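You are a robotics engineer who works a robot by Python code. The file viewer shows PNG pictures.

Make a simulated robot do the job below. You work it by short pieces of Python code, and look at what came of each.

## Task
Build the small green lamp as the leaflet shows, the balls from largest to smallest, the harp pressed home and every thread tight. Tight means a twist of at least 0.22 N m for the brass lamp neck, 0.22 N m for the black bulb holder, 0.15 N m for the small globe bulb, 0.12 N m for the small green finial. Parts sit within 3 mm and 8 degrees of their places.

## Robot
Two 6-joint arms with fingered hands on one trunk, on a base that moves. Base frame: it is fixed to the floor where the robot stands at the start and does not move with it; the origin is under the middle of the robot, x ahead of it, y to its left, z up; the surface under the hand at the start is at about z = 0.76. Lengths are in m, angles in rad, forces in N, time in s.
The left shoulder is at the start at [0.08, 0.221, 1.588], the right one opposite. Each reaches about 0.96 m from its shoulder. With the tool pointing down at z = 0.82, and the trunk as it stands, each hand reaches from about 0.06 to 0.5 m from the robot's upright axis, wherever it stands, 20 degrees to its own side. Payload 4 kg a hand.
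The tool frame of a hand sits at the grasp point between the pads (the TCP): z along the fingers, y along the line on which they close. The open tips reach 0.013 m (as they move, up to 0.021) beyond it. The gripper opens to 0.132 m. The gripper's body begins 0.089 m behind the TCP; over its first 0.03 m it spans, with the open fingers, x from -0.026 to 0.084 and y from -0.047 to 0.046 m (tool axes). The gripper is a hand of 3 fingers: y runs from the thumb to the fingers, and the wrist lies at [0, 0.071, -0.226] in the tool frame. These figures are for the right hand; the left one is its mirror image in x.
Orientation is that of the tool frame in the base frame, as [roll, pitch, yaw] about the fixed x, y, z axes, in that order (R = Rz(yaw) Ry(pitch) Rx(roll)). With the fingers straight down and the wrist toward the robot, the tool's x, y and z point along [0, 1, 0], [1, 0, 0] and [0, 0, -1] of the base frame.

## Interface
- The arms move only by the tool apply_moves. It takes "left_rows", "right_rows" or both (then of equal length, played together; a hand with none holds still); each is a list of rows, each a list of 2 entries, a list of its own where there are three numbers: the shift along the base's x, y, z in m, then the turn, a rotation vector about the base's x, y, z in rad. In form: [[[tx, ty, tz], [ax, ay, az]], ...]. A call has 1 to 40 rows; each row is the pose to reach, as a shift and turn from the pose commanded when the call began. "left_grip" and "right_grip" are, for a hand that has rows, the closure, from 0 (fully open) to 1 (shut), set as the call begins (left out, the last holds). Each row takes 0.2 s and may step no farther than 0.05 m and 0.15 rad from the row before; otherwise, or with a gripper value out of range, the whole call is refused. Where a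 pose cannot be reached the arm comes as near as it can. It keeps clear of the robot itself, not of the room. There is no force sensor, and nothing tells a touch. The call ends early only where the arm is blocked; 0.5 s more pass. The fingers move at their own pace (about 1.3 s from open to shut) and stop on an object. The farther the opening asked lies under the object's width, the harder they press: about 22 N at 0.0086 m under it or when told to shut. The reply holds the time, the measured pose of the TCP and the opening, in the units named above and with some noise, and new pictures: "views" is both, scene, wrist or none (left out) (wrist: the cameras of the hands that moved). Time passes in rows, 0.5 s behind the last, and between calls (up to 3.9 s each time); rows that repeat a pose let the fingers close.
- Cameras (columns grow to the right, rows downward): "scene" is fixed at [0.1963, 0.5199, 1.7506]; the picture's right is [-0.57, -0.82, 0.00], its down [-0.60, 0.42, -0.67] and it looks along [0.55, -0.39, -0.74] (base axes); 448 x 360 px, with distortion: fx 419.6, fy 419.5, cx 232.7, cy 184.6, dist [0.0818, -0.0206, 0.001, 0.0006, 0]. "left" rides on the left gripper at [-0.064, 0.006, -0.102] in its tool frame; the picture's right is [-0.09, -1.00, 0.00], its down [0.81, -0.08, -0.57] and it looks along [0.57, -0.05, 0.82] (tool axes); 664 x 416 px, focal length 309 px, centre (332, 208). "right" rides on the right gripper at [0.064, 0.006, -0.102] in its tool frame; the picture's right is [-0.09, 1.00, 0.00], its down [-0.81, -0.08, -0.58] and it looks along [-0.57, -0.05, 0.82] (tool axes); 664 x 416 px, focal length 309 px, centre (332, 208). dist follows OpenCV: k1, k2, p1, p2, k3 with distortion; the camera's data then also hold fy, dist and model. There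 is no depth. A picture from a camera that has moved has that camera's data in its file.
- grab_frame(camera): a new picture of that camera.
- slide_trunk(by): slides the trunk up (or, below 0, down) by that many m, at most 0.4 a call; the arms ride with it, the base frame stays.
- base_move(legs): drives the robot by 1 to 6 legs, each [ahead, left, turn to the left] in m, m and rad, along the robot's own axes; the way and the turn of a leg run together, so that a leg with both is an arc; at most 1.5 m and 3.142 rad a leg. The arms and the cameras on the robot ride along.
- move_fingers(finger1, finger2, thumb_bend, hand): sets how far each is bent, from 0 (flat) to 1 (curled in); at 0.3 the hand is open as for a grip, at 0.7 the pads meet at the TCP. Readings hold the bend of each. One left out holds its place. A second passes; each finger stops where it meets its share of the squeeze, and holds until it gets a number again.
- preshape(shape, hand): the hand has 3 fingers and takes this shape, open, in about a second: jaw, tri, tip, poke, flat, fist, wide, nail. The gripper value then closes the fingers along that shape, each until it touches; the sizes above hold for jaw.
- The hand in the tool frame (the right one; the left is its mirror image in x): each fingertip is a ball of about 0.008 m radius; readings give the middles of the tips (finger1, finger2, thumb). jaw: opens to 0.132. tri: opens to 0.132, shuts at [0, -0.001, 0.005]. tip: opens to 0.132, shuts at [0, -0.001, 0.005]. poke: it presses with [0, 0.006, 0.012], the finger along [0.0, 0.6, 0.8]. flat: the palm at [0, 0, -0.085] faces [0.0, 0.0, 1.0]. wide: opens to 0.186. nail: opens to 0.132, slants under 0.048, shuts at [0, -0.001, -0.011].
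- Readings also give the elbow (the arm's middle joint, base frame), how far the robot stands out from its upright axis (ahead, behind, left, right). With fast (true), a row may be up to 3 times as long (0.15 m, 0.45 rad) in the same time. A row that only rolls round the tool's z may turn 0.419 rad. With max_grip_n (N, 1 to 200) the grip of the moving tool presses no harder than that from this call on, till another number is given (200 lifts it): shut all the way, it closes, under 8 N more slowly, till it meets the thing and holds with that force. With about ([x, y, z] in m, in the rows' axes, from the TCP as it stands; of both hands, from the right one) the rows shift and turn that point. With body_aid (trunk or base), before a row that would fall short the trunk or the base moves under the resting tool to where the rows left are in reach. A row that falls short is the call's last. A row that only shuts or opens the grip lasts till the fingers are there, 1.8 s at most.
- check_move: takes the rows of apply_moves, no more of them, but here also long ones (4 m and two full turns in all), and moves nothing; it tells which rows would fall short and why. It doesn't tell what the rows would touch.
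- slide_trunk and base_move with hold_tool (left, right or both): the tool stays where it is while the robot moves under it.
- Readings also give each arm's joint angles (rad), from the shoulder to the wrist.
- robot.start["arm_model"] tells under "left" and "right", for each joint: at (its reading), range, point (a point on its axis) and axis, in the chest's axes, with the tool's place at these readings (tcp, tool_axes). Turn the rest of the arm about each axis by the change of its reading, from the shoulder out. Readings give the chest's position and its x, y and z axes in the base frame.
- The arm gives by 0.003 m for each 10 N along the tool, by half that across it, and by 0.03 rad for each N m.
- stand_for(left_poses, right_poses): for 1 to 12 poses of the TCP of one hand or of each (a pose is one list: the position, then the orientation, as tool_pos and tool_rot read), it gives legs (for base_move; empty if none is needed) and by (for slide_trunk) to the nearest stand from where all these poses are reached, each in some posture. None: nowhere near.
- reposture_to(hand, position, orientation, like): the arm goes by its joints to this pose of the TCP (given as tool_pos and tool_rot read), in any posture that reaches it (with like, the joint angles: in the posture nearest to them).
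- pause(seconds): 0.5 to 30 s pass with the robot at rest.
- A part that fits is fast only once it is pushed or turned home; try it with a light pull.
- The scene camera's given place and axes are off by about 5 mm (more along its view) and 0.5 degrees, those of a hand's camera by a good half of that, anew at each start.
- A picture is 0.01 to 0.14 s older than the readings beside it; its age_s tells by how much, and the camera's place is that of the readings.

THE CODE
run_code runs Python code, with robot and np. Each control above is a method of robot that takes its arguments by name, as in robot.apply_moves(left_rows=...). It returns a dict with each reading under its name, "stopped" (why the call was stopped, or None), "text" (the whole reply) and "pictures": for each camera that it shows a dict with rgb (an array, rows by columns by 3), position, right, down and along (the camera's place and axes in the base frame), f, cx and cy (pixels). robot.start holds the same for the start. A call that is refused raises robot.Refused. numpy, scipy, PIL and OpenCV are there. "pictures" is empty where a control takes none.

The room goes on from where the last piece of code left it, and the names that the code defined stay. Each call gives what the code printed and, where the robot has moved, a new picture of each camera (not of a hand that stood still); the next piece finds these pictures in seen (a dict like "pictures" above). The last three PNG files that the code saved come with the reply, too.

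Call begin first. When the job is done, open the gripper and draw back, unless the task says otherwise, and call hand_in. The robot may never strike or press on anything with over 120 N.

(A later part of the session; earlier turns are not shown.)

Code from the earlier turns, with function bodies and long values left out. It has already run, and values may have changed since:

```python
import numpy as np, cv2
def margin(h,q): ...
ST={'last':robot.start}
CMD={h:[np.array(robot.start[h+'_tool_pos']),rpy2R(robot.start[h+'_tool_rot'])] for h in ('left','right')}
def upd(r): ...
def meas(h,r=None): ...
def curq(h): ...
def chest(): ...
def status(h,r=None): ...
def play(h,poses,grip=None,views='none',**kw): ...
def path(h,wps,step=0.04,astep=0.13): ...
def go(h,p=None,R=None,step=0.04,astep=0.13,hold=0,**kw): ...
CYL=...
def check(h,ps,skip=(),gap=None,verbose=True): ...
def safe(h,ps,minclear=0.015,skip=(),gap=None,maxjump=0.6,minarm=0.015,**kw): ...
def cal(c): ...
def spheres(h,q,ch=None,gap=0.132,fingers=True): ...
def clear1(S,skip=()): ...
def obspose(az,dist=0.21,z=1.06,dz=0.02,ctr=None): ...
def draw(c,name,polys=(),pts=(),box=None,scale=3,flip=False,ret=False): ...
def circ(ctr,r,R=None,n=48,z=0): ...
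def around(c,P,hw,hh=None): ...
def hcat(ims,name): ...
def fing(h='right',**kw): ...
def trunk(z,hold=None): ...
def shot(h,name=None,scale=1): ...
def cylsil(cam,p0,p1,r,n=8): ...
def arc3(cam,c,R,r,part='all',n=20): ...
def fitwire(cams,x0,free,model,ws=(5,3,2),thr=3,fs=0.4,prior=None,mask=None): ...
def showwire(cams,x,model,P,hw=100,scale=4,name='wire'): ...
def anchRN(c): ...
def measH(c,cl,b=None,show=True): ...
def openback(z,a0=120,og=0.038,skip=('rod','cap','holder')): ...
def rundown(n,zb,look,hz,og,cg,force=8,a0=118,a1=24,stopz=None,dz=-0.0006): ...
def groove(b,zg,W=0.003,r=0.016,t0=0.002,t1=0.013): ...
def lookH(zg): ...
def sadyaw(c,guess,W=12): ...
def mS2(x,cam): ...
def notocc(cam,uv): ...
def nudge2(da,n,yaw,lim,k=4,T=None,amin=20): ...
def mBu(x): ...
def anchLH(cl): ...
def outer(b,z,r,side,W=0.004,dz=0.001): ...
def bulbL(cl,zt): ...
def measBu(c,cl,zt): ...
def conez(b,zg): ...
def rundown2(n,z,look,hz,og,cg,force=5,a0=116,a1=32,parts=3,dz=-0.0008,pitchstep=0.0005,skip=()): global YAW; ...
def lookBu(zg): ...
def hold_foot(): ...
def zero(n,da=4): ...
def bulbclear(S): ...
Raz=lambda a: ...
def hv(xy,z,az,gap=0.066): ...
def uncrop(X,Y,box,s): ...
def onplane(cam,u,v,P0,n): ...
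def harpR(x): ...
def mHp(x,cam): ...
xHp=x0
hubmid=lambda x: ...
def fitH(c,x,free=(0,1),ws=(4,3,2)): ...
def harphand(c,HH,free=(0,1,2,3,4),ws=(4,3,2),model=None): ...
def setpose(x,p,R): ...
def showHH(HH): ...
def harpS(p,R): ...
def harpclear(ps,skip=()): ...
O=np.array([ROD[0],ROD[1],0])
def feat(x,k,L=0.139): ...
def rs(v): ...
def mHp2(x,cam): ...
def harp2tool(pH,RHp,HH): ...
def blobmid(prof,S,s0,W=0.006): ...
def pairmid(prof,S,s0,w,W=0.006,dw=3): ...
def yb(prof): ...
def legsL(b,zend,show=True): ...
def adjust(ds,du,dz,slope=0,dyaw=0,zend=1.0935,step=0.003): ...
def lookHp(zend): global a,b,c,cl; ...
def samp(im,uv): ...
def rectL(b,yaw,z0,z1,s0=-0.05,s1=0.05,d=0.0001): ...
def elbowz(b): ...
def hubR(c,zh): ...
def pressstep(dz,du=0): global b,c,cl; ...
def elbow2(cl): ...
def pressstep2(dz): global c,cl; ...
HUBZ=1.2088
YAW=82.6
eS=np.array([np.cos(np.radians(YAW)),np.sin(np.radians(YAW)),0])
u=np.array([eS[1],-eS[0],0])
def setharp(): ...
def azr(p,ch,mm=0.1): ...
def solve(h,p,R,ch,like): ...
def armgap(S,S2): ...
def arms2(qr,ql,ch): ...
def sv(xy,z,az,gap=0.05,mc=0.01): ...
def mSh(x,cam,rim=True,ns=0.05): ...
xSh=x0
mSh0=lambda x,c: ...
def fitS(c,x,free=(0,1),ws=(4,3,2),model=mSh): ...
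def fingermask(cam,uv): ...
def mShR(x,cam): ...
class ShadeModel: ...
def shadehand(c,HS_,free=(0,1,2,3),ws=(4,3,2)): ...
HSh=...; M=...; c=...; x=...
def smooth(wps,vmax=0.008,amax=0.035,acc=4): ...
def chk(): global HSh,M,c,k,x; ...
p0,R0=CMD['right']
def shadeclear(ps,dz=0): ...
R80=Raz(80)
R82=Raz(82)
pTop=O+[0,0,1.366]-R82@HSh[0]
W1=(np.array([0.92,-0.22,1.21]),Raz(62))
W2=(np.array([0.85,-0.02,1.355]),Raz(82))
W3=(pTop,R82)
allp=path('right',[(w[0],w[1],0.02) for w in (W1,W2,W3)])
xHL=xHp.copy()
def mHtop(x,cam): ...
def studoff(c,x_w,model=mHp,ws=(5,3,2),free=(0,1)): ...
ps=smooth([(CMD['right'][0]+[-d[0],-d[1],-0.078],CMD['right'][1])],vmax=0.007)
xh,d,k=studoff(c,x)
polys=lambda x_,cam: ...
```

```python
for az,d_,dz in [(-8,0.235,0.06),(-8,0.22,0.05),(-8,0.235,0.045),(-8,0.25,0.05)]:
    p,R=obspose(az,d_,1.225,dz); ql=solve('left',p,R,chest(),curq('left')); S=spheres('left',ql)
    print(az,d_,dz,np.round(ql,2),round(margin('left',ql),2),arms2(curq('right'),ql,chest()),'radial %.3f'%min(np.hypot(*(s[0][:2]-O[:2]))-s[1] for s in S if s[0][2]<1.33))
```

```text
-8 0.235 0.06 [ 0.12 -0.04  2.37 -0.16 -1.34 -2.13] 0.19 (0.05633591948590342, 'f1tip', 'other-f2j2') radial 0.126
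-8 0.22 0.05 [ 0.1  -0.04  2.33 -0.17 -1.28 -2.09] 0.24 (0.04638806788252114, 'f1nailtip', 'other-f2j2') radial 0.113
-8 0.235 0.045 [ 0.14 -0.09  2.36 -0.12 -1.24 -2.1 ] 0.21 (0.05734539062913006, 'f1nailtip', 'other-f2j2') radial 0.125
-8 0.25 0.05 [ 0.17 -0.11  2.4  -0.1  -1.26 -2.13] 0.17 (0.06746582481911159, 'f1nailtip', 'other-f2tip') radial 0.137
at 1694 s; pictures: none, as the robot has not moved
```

```python
OBS2=obspose(-8,0.24,1.225,0.055)
mid=obspose(-8,0.29,1.19,0.045)
safe('left',path('left',[(mid[0],mid[1],0.025),(OBS2[0],OBS2[1],0.02)]),minclear=0.02); go('left',hold=1); status('left')
ps=smooth([(CMD['right'][0]+[-d[0],-d[1],-0.047],CMD['right'][1])],vmax=0.006); shadeclear(ps); play('right',ps); upd(robot.pause(seconds=1)); chk(); cl=shot('left')
mHnear=lambda x,cam:mHp(x,cam)[7:]
xh,d,k=studoff(c,x,mHnear,free=(0,1))
b=cal(cl)
A1=draw(k,None,polys=[np.concatenate([np.linspace(l[i],l[i+1],4) for l in mHp(xh,k)+M(x,k) for i in range(len(l)-1)])],box=(270,20,410,250),scale=4.2,flip=True,ret=True)
hcat([A1,draw(b,None,box=around(b,O+[0,0,1.235],60,54),scale=9,flip=True,ret=True)],'a')
```

```text
chk left n=9 ikerr 0.0000 margin 0.17 jump 0.10 clear 0.121 ('thnailtip', 'hw2+1', 8) arms 0.076 ('fore', 'other-fore', 8) qend [ 0.14 -0.07  2.38 -0.13 -1.3  -2.13]
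left t 1697.7 pos [0.5755 0.1658 1.249 ] err [-0.3  2.7  1.8] rerr [ 0.002 -0.002  0.001] gap 0.1315 q [0.152, -0.08, 0.0, 2.391, -0.126, -1.297, -2.133] stop None
shade clear (0.04690768508727698, 'shade', 'hw0+1') 0 left 0.042
  washer in tool [-0.3  6.9 -7.3] axis [-0.033  0.085 -0.996] e 0.41 world tilt [0.033 0.08 ] [[10.1, 6.1], [12.1, 5.0], [-6.7, 2.3]]
    yaw in hand 2.1  washer [0.6977 0.1428 1.2445]
  stud at [0.6975 0.1414 1.2088] e 0.25 washer-stud along 1.4 across 0.1 up 23.7
at 1701 s; pictures: scene, right, left, a.png
```

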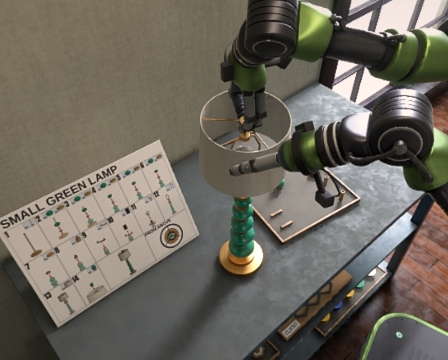

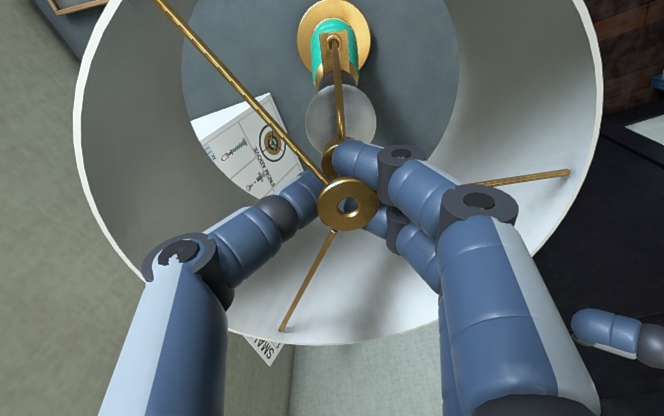

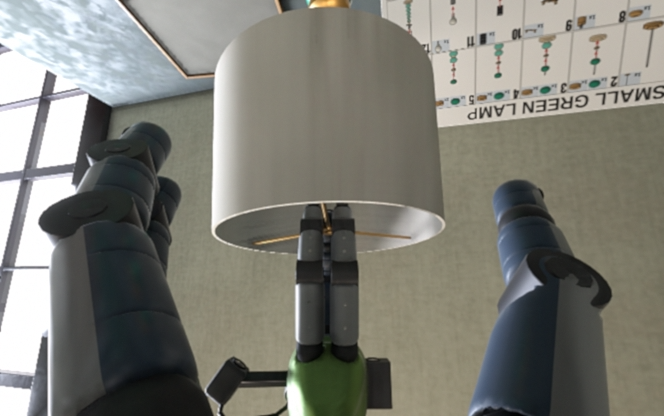

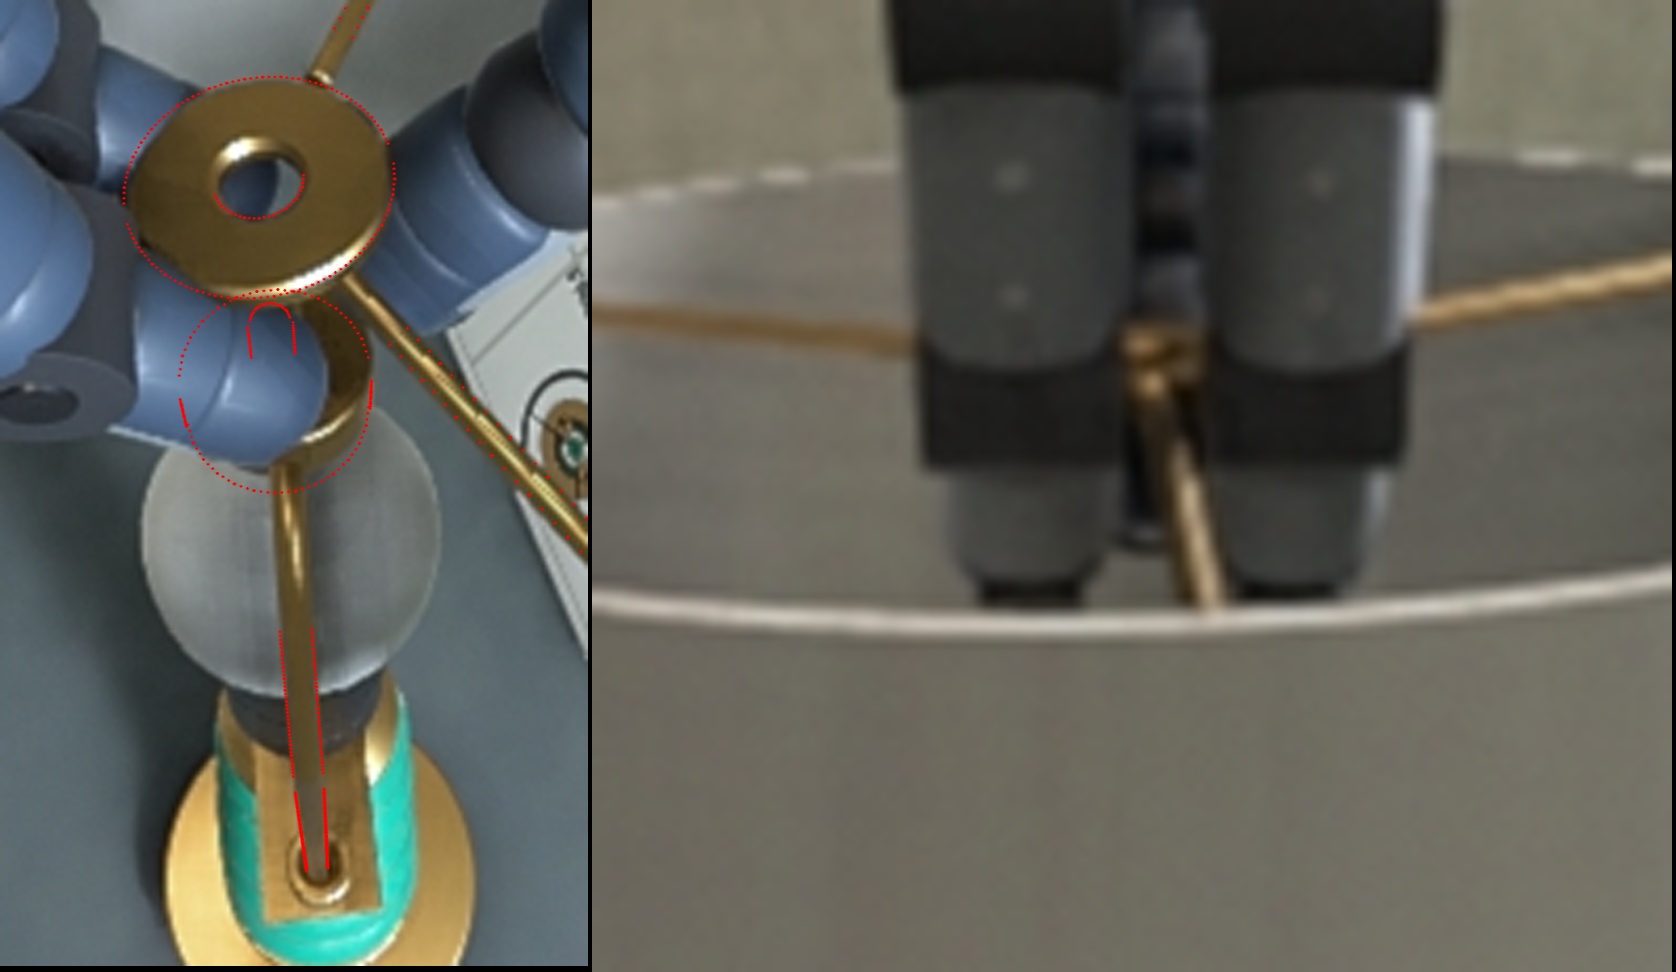

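```python
def view2(hw=34):
    global c,cl,k,b
    c=shot('right'); cl=shot('left'); k=cal(c); b=cal(cl)
    hcat([draw(k,None,box=(300,110,400,245),scale=7,flip=True,ret=True),draw(b,None,box=(328-hw,195,328+hw,195+56),scale=16.8,flip=True,ret=True)],'a')
    print(np.round(np.array(ST['last']['right_fingertips'])[:,1:]*1000,1).tolist(),'lag',np.round((meas('right')[0]-CMD['right'][0])*1000,1),'cmd z %.4f'%CMD['right'][0][2])
play('right',smooth([(CMD['right'][0]+[0,0,-0.011],CMD['right'][1])],vmax=0.003)); upd(robot.pause(seconds=0.5)); view2()
```

```text
[[10.1, 6.1], [12.1, 5.0], [-6.7, 2.3]] lag [-0.4  1.   0.1] cmd z 1.2255
at 1703 s; pictures: scene, right, a.png
```

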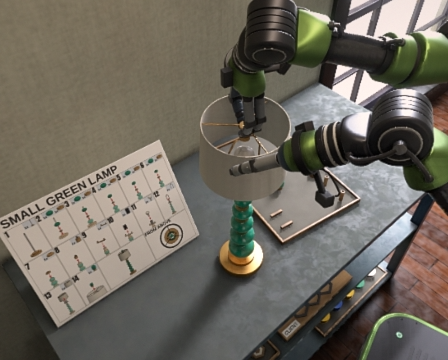

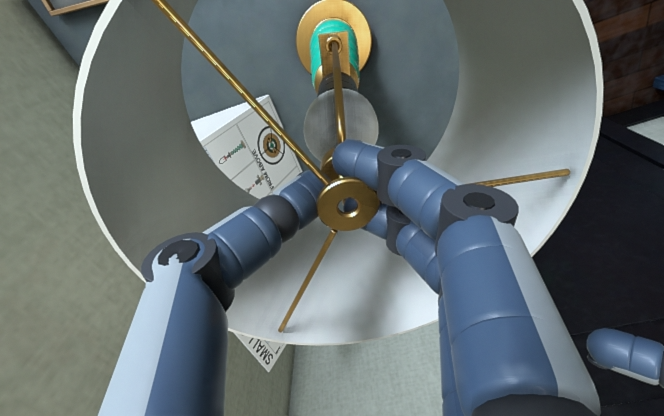

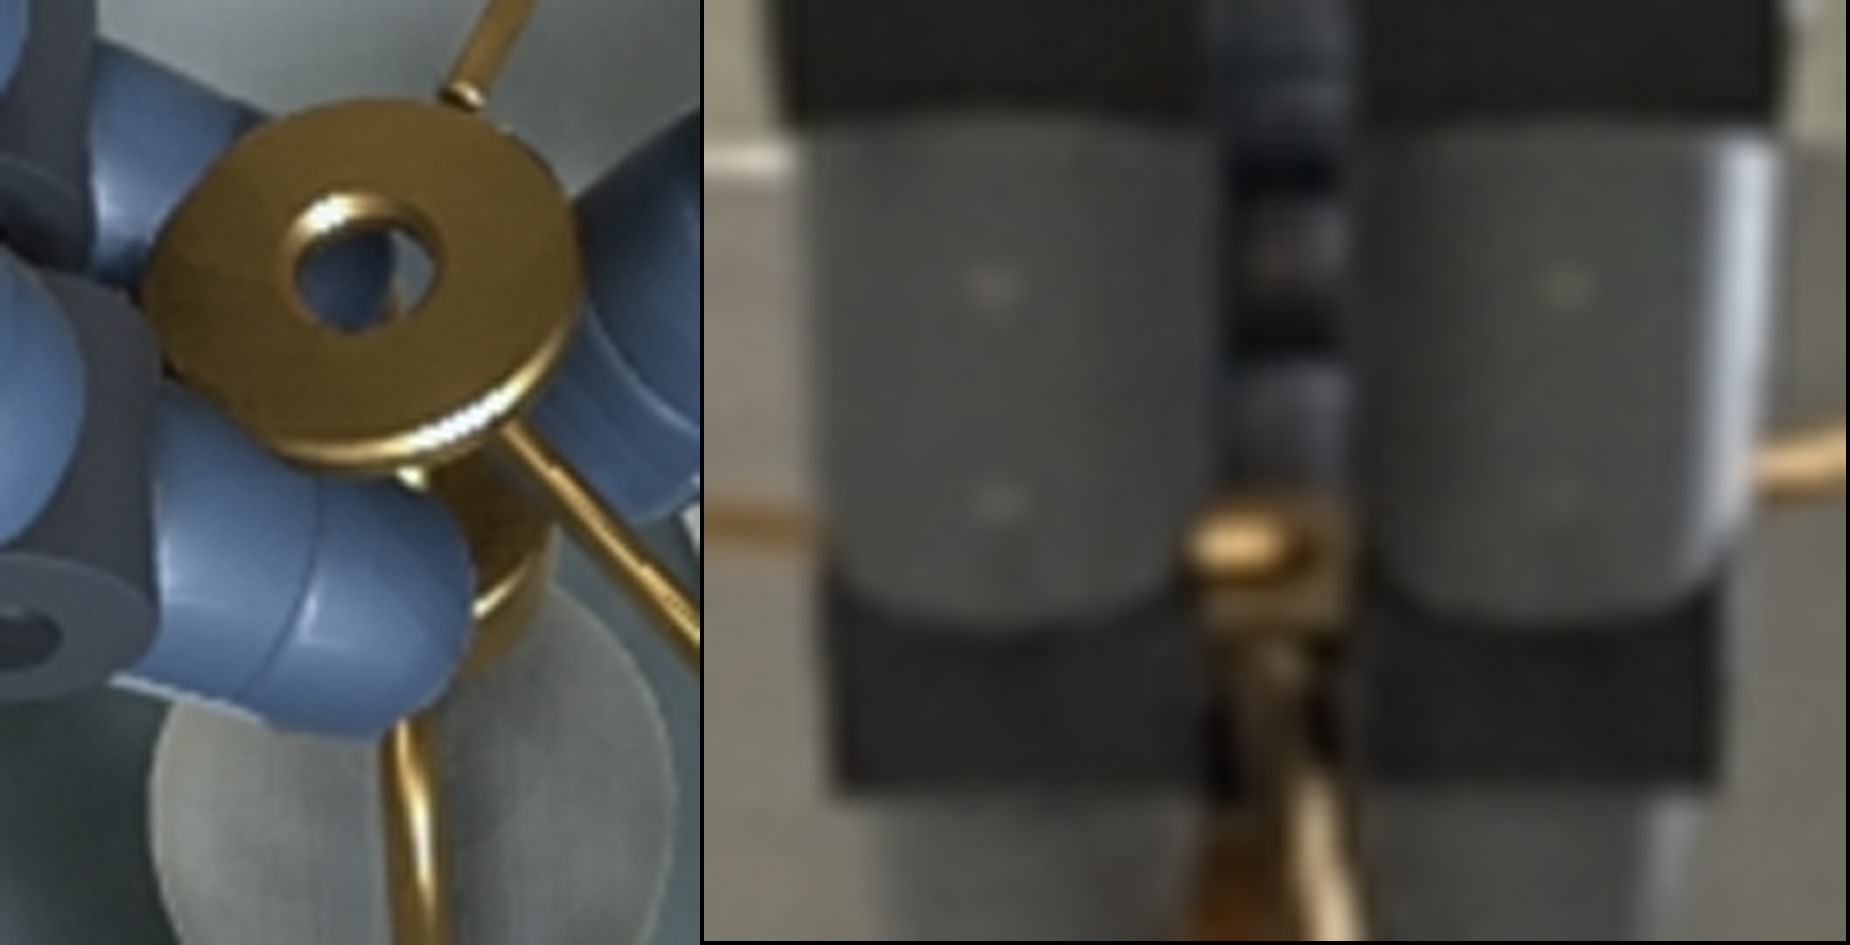

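```python
def spokes(x,cam,ks,r0=0.03,r1=0.075):
    c_=x[:3]; R=harpR(x); out=[]
    for k_ in ks:
        d=R@[np.cos(k_*2*np.pi/3),np.sin(k_*2*np.pi/3),0]; out+=cylsil(cam,c_+d*r0+R[:,2]*x[10],c_+d*r1+R[:,2]*x[10],0.0012,14)
    return out
def mSh2(x,cam):
    if cam['hand']=='right': return mSh(x,cam,False)[:3]+spokes(x,cam,(1,2),0.02)+spokes(x,cam,(0,),0.06,0.08)
    c_=x[:3]; R=harpR(x); far=arc3(cam,c_+R[:,2]*x[12],R,x[11],'far',40)
    return spokes(x,cam,(1,2),0.034)+[far[:12],far[-12:]]+cylsil(cam,c_+R[:,2]*0.0,c_-R[:,2]*0.001,0.0873,2)
p_,R_=k['tool']; x=setpose(xSh,p_+R_@np.array([-1.2,6.7,-5.8])*1e-3,R_@HSh[1])
x,e=fitwire([k],x,[0,1,2,3,4,5],mSh2,ws=(4,3,2)); print('right only',np.round(R_.T@(x[:3]-p_)*1e3,1),np.round(x[:6],4),e)
xb,e=fitwire([b],x,[1,2,4,5],mSh2,ws=(5,3,2)); print('left',np.round(xb[:6],4),e)
studL=lambda x,cam:cylsil(cam,x[:3],x[:3]+[0,0,0.012],0.0025,6)+[arc3(cam,x[:3]+[0,0,0.012],np.eye(3),0.0025,'all',8)]
dens=lambda L:np.concatenate([np.linspace(l[i],l[i+1],3) for l in L for i in range(len(l)-1)])
hcat([draw(b,None,polys=[dens(mSh2(xb,b)+studL(xHL,b)+[circ(xb[:3],0.004,harpR(xb))])],box=(200,150,460,280),scale=7,flip=True,ret=True)],'a')
hcat([draw(b,None,polys=[dens(studL(xHL,b)+[circ(xb[:3],0.004,harpR(xb),n=12)])],box=(300,175,356,230),scale=16,flip=True,ret=True),draw(b,None,box=(300,175,356,230),scale=16,flip=True,ret=True)],'b')
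```

```text
right only [-1.7  6.6 -5.2] [0.6989 0.1455 1.2312 3.0514 0.0422 0.0577] 0.35550682384546556
left [0.6989 0.1412 1.2334 3.0514 0.0124 0.0861] 0.14739258701753424
at 1703 s; pictures: a.png, b.png
```

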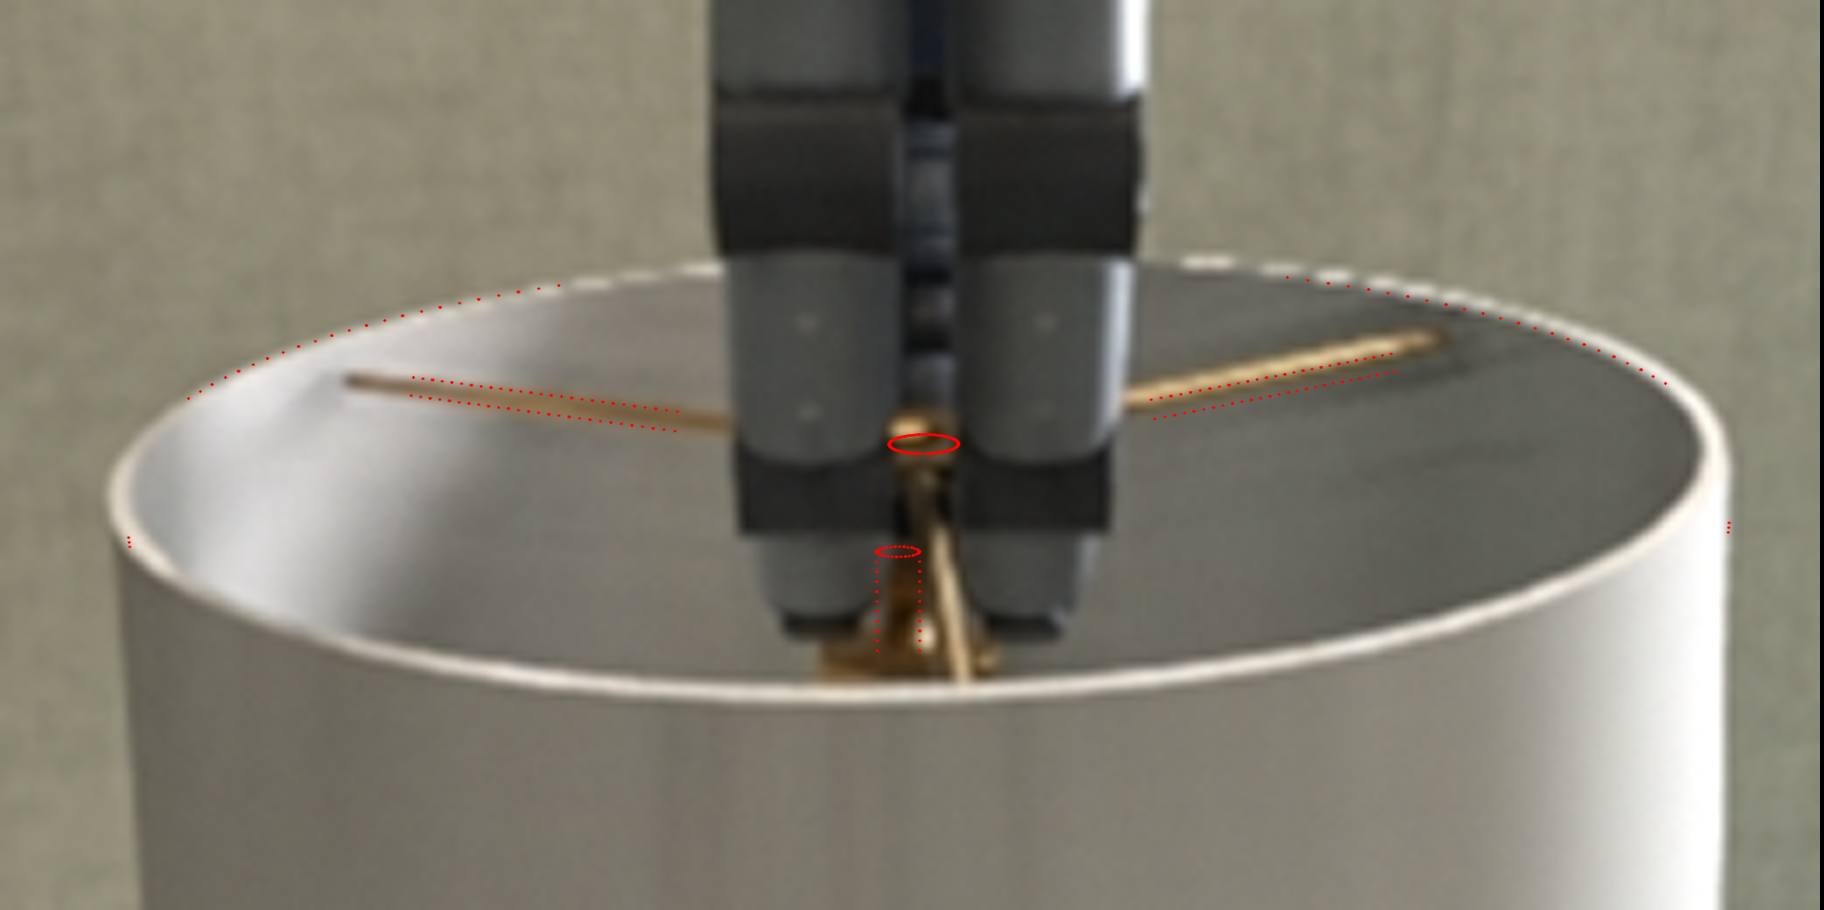

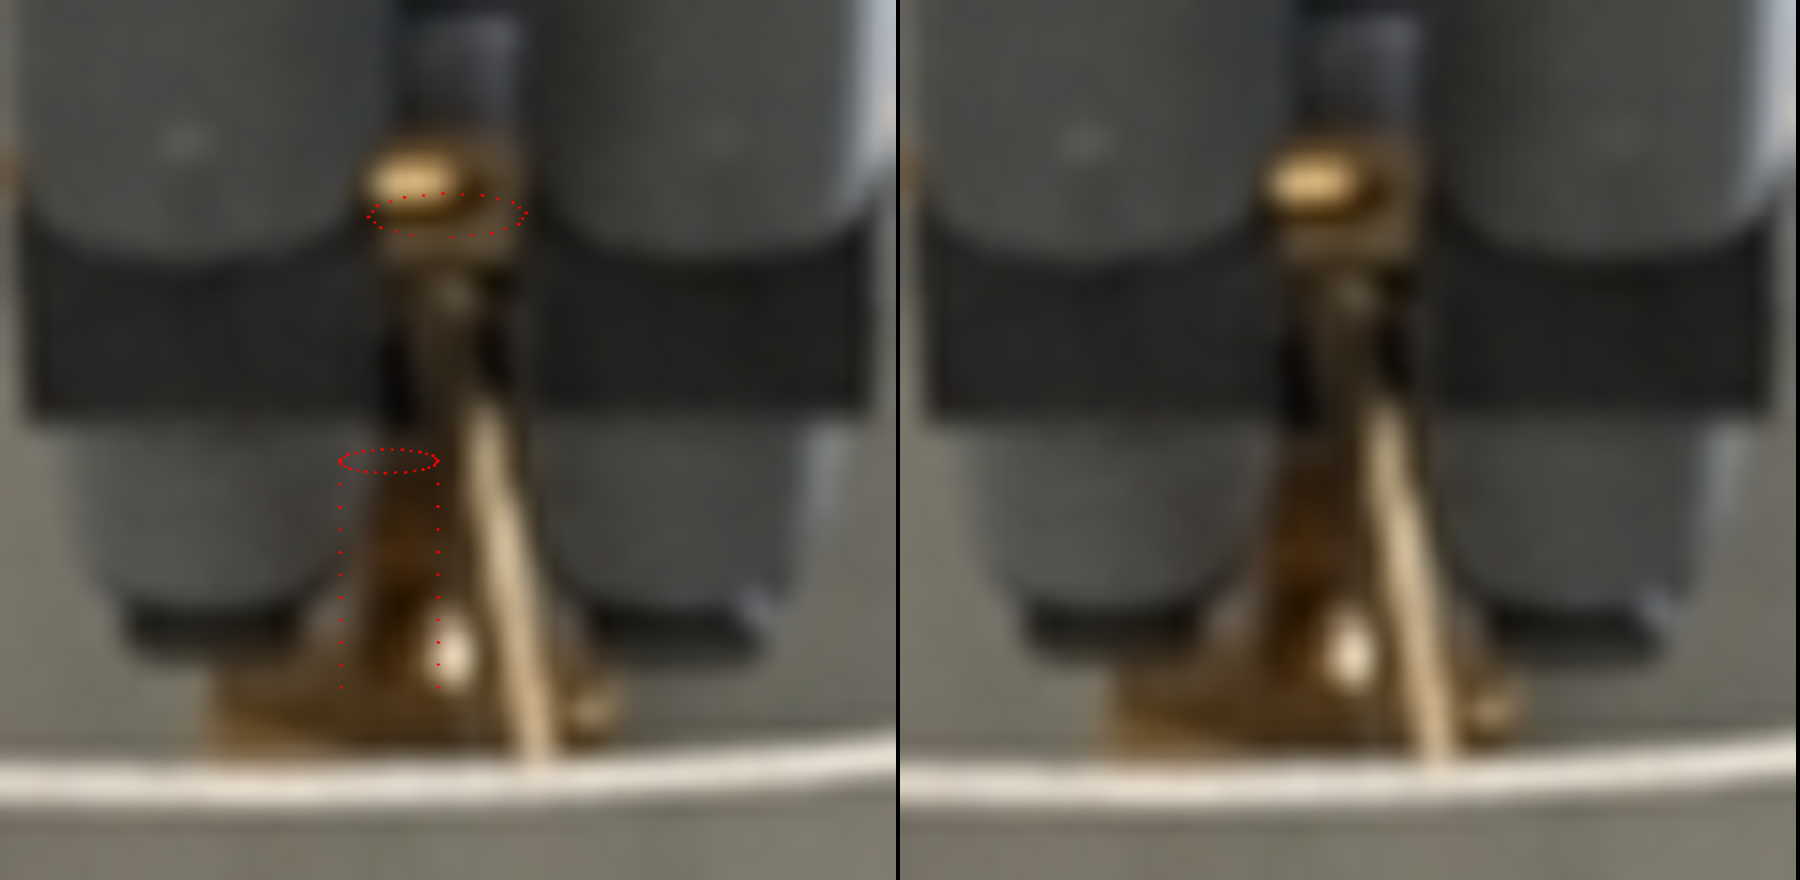

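```python
def tool_of(k,uv,zt):
    p_,R_=k['tool']; return R_.T@(onplane(k,*uv,p_+R_@[0,0,zt],R_[:,2])-p_)
bxR=(300,110,400,245)
print('hole',tool_of(k,uncrop(363,263,bxR,7),-0.0075)*1e3)
print('washer right edge',tool_of(k,uncrop(583,270,bxR,7),-0.0075)*1e3,'left',tool_of(k,uncrop(141,295,bxR,7),-0.0075)*1e3)
print('hub right edge',tool_of(k,uncrop(557,520,bxR,7),0.018)*1e3)
print('wire',tool_of(k,uncrop(412,730,bxR,7),0.0257)*1e3)
xh,d,_=studoff(c,x,mHnear,free=(0,1)); p_,R_=k['tool']; print('stud in tool',R_.T@(xh[:3]-p_)*1e3)
xs,es,_=sadyaw(c,YAW,W=0); print('saddle axis in tool',R_.T@(np.r_[xs[:2],HUBZ]-p_)*1e3,np.degrees(xs[3]),es)
```

```text
hole [-0.3983  6.7532 -7.5   ]
washer right edge [ 1.147  -5.0501 -7.5   ] left [ 0.594  18.7333 -7.5   ]
hub right edge [ 2.7687 -4.1791 18.    ]
wire [12.7483  5.9508 25.7   ]
  stud at [0.6982 0.1424 1.2088] e 0.17 washer-stud along 3.2 across 0.2 up 10.4
stud in tool [ 1.4822  6.749  17.1715]
saddle axis in tool [-0.6232  6.401  17.1761] 82.55983305682958 0.18092353216662788
at 1703 s; pictures: none, as the robot has not moved
```

```python
def view2():
    global c,cl,k,b
    c=shot('right'); cl=shot('left'); k=cal(c); b=cal(cl)
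    hcat([draw(k,None,box=(300,110,400,245),scale=6.5,flip=True,ret=True),draw(b,None,box=(296,168,362,223),scale=16,flip=True,ret=True)],'a')
    print(np.round(np.array(ST['last']['right_fingertips'])[:,1:]*1000,1).tolist(),'lag',np.round((meas('right')[0]-CMD['right'][0])*1000,1),'cmd z %.4f'%CMD['right'][0][2])
go('right',CMD['right'][0]+[0,0,-0.005],step=0.001,hold=2); view2()
```

```text
[[13.9, 7.4], [11.1, 5.5], [-10.3, 4.7]] lag [0.  0.8 2.8] cmd z 1.2205
at 1705 s; pictures: scene, right, a.png
```

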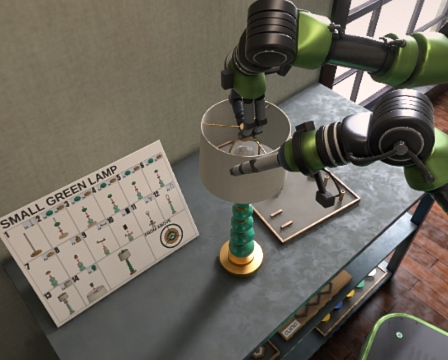

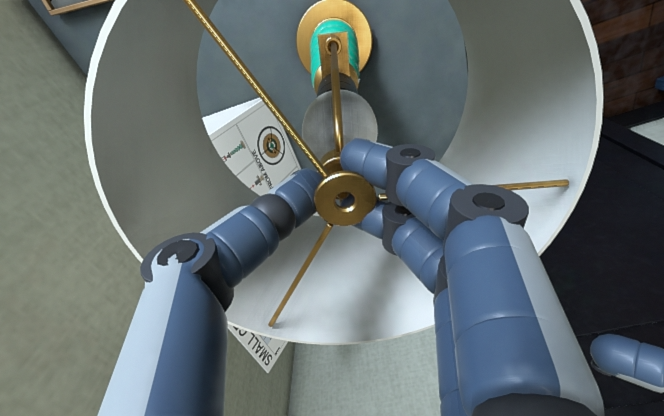

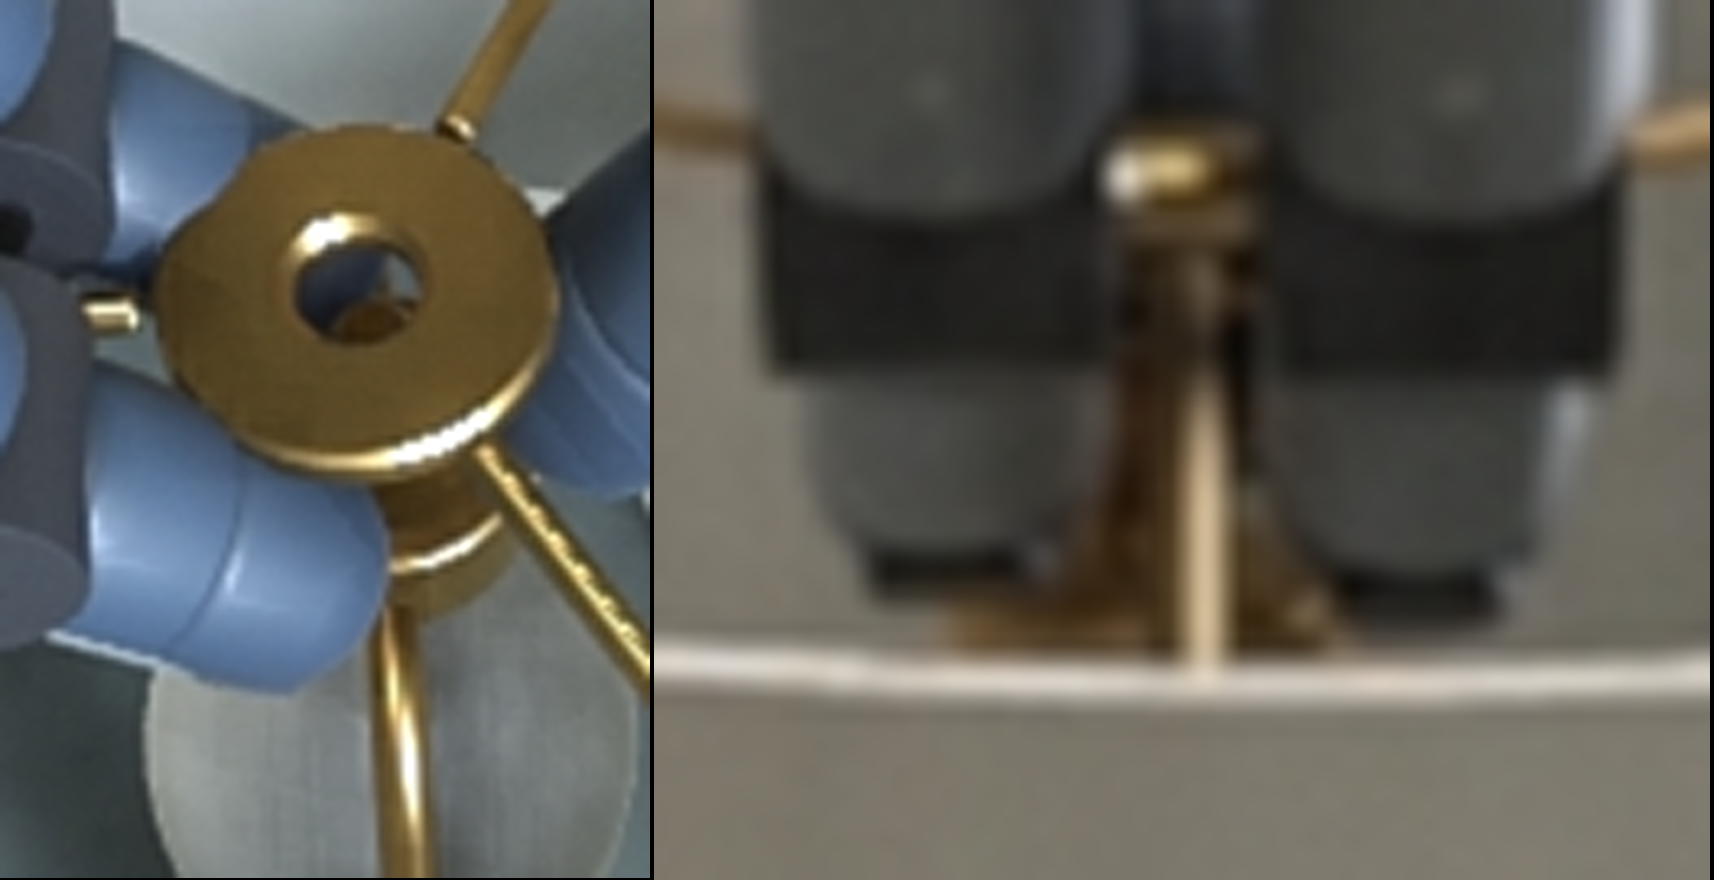

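```python
fing('right',finger1=0.670,finger2=0.668,thumb_bend=0.69) if False else None
go('right',CMD['right'][0]+[0,0,0.0015],step=0.001)
fing('right',finger1=0.672,finger2=0.670,thumb_bend=0.688); view2()
```

```text
{'finger1': 0.672, 'finger2': 0.67, 'thumb_bend': 0.688} [[0.0121, 0.0126, 0.0046], [-0.0123, 0.0111, 0.0055], [-0.0001, -0.0112, 0.0055]] [0.68, 0.68, 0.7] 0.0109 None
[[12.6, 4.6], [11.1, 5.5], [-11.2, 5.5]] lag [-0.1 -0.1  0.8] cmd z 1.2220
at 1708 s; pictures: scene, a.png
```

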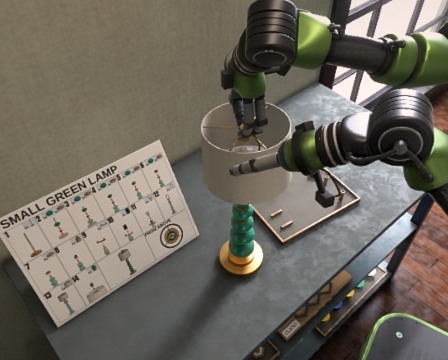

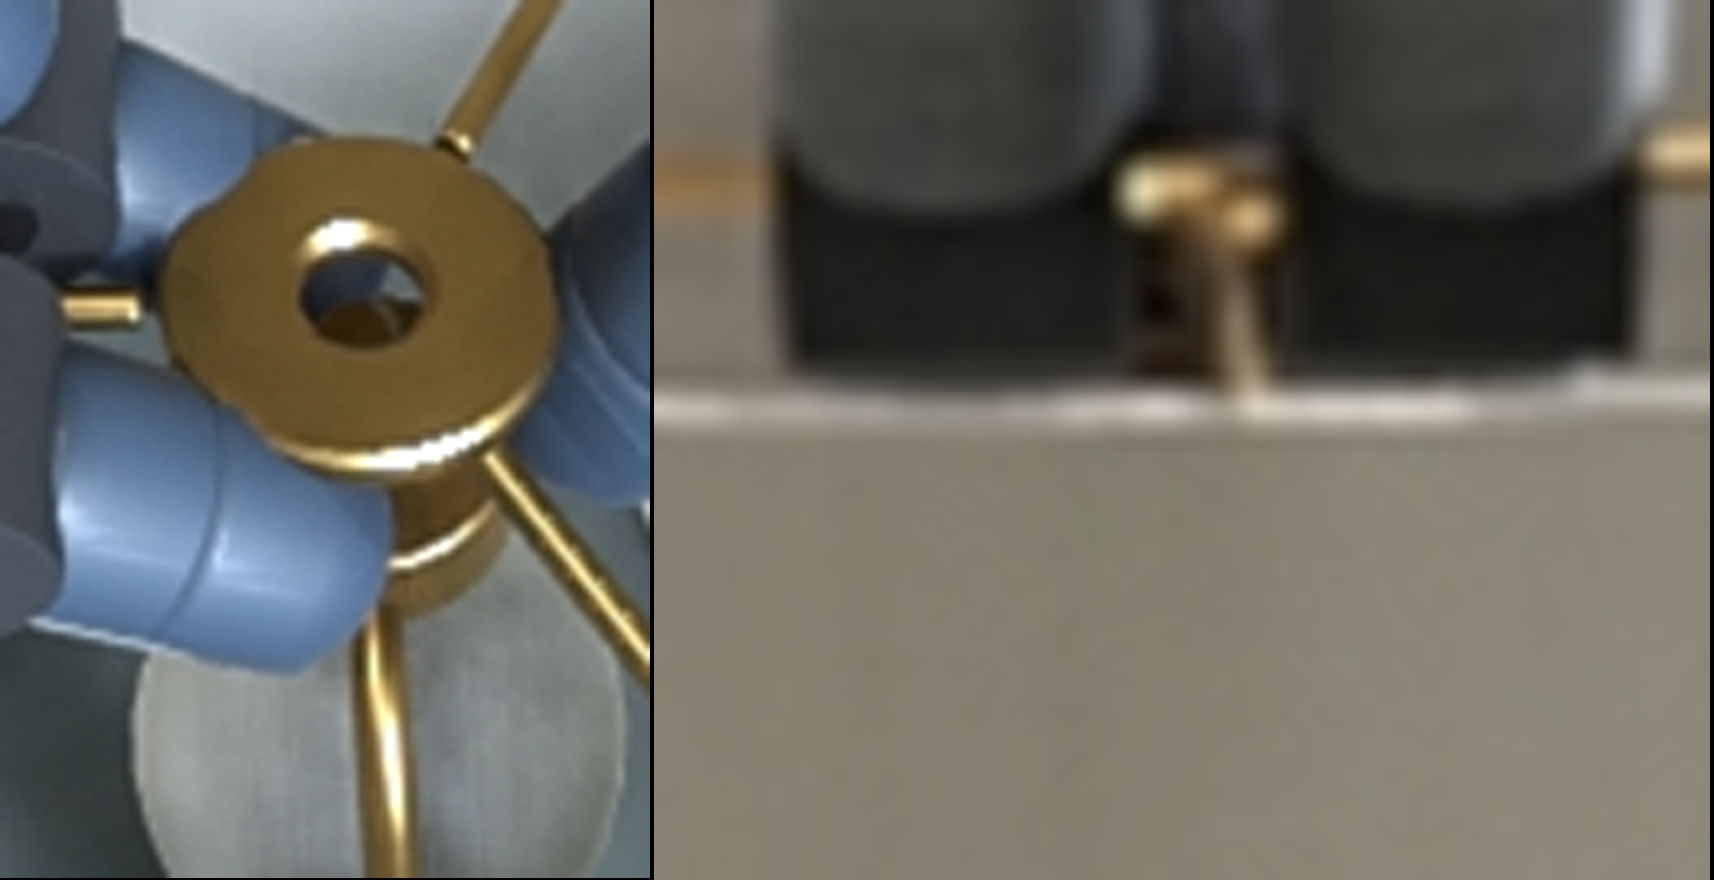

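```python
go('right',CMD['right'][0]+[0,0,0.0008]+eS*0.0025-u*0.0004,step=0.001,hold=3); view2()
```

```text
[[16.2, 4.8], [11.8, 4.8], [-11.2, 5.5]] lag [ 0.6  0.  -0. ] cmd z 1.2228
at 1710 s; pictures: scene, right, a.png
```

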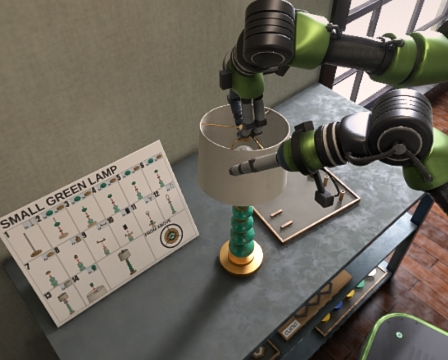

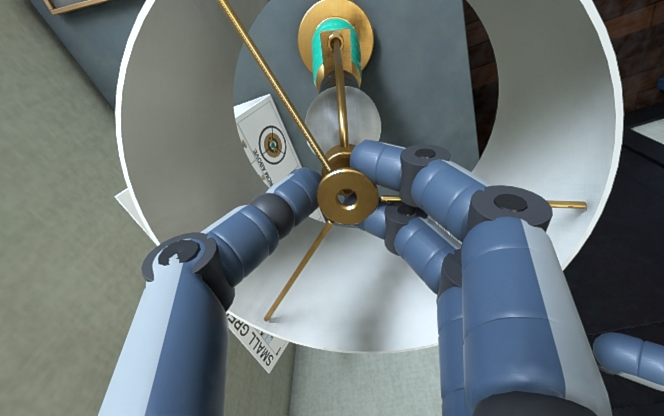

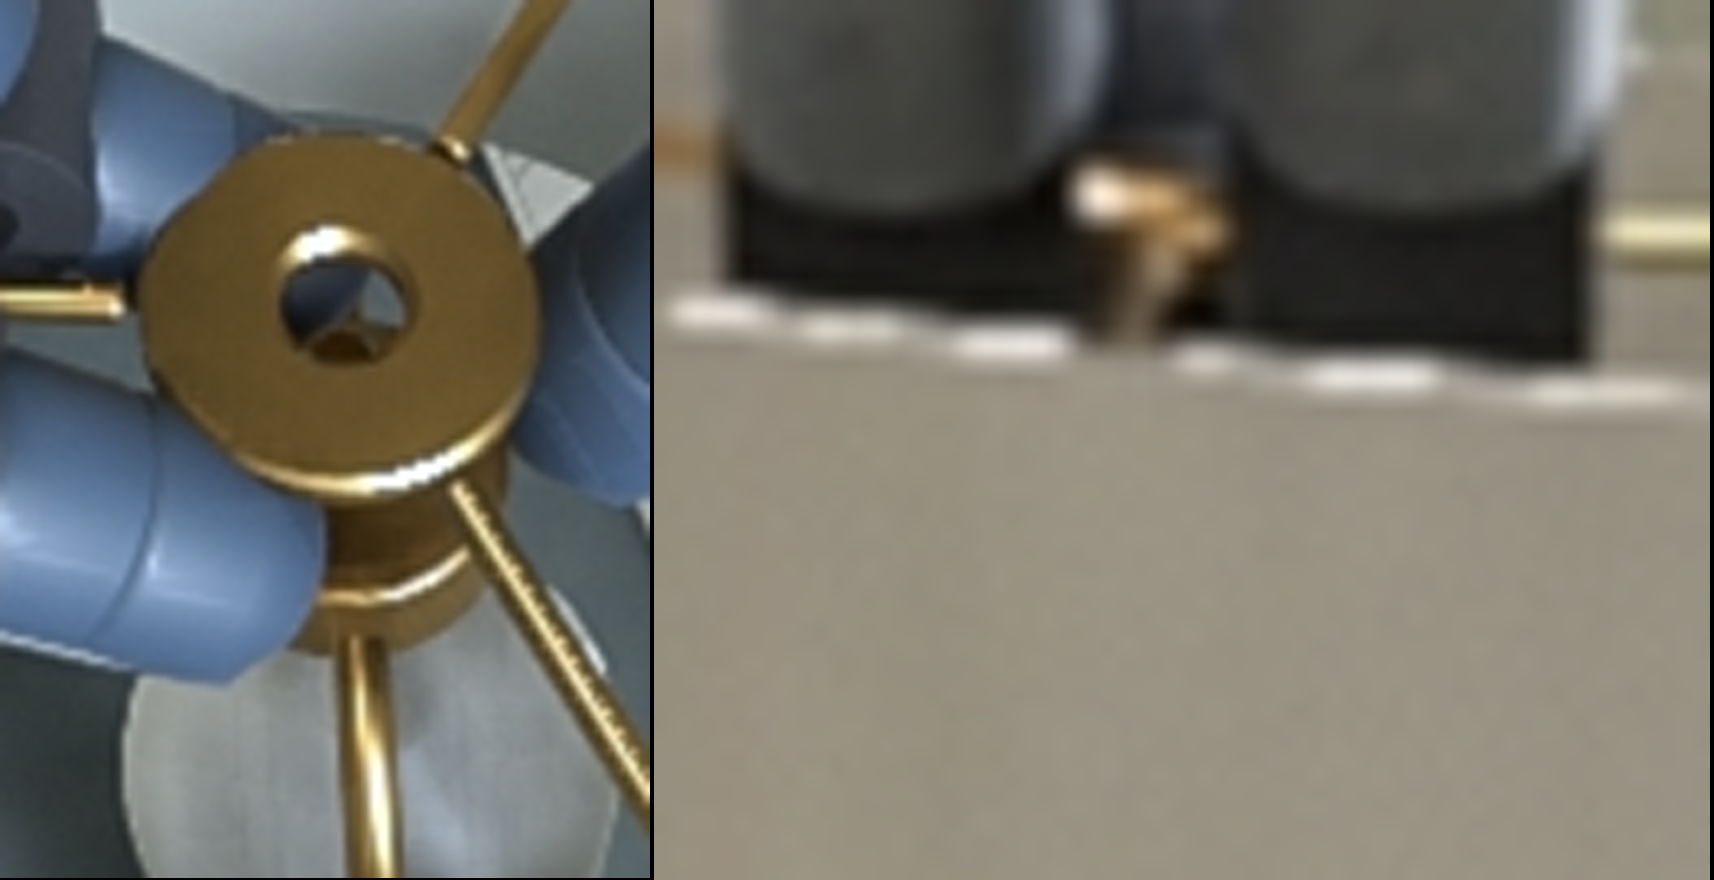

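```python
go('right',CMD['right'][0]+[0,0,-0.003]+eS*0.0003,step=0.001,hold=2); view2()
```

```text
[[10.8, 4.2], [10.6, 4.4], [-13.1, 4.0]] lag [-0.4  0.6  4.8] cmd z 1.2198
at 1712 s; pictures: scene, a.png
```

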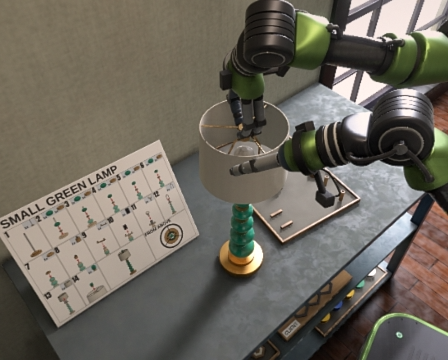

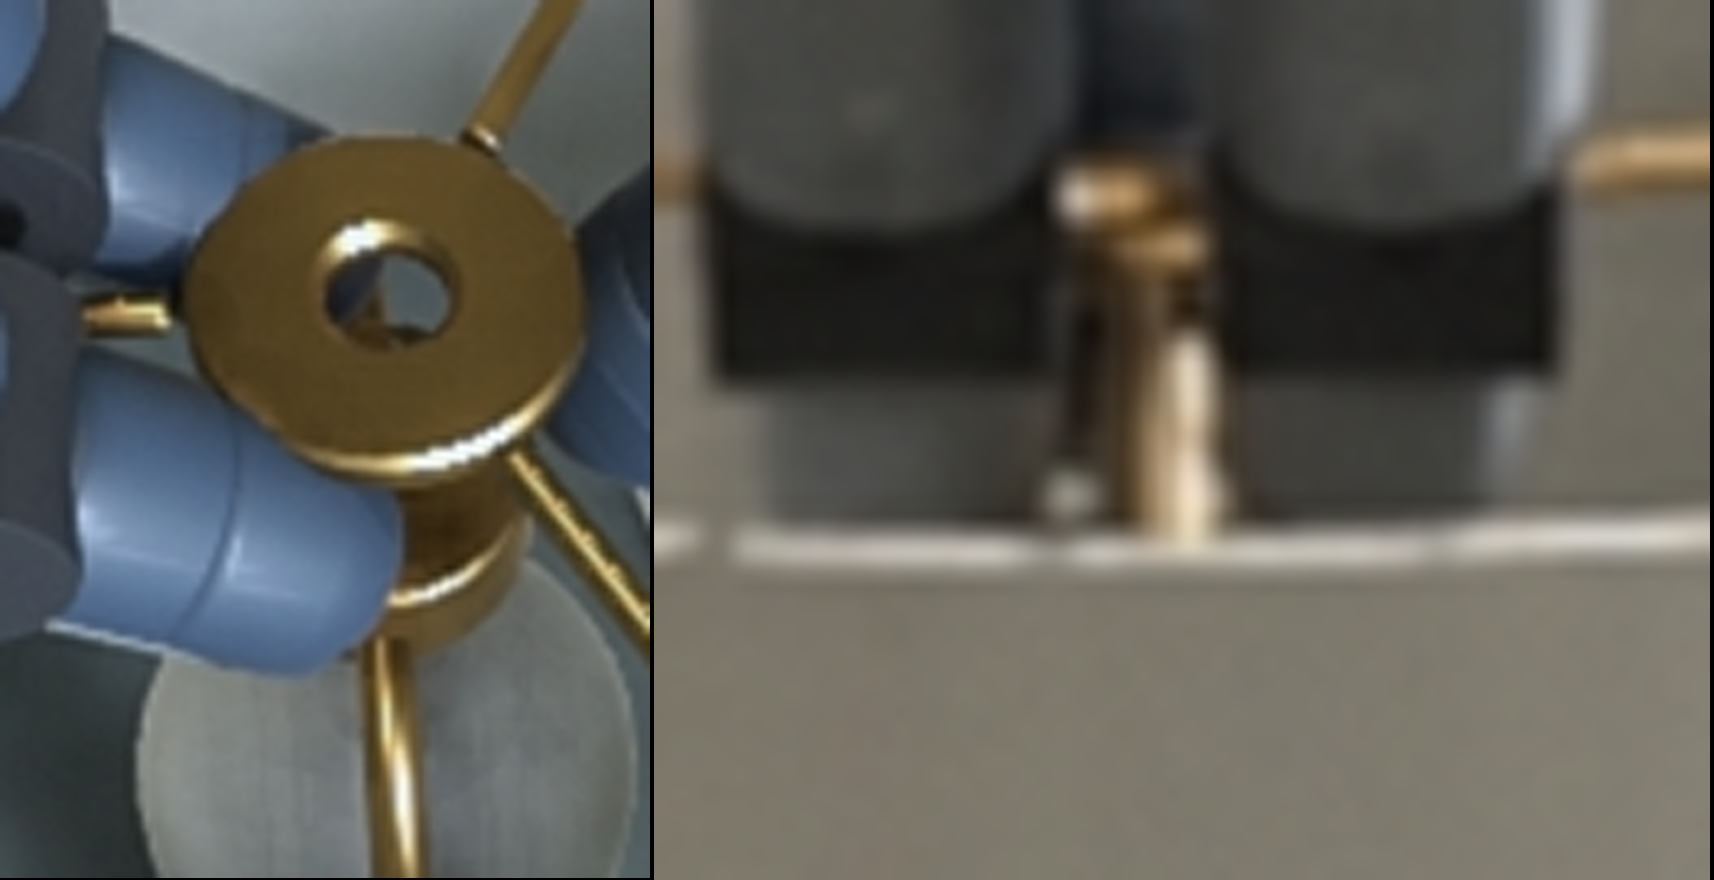

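```python
go('right',CMD['right'][0]+[0,0,0.0062],step=0.002,hold=2); upd(robot.pause(seconds=3)); view2(); print(ST['last']['right_bend'])
```

```text
[[14.3, 3.9], [11.6, 6.2], [-11.0, 3.7]] lag [ 0.4 -0.3  0.5] cmd z 1.2260
[0.67, 0.68, 0.69]
at 1716 s; pictures: scene, right, a.png
```

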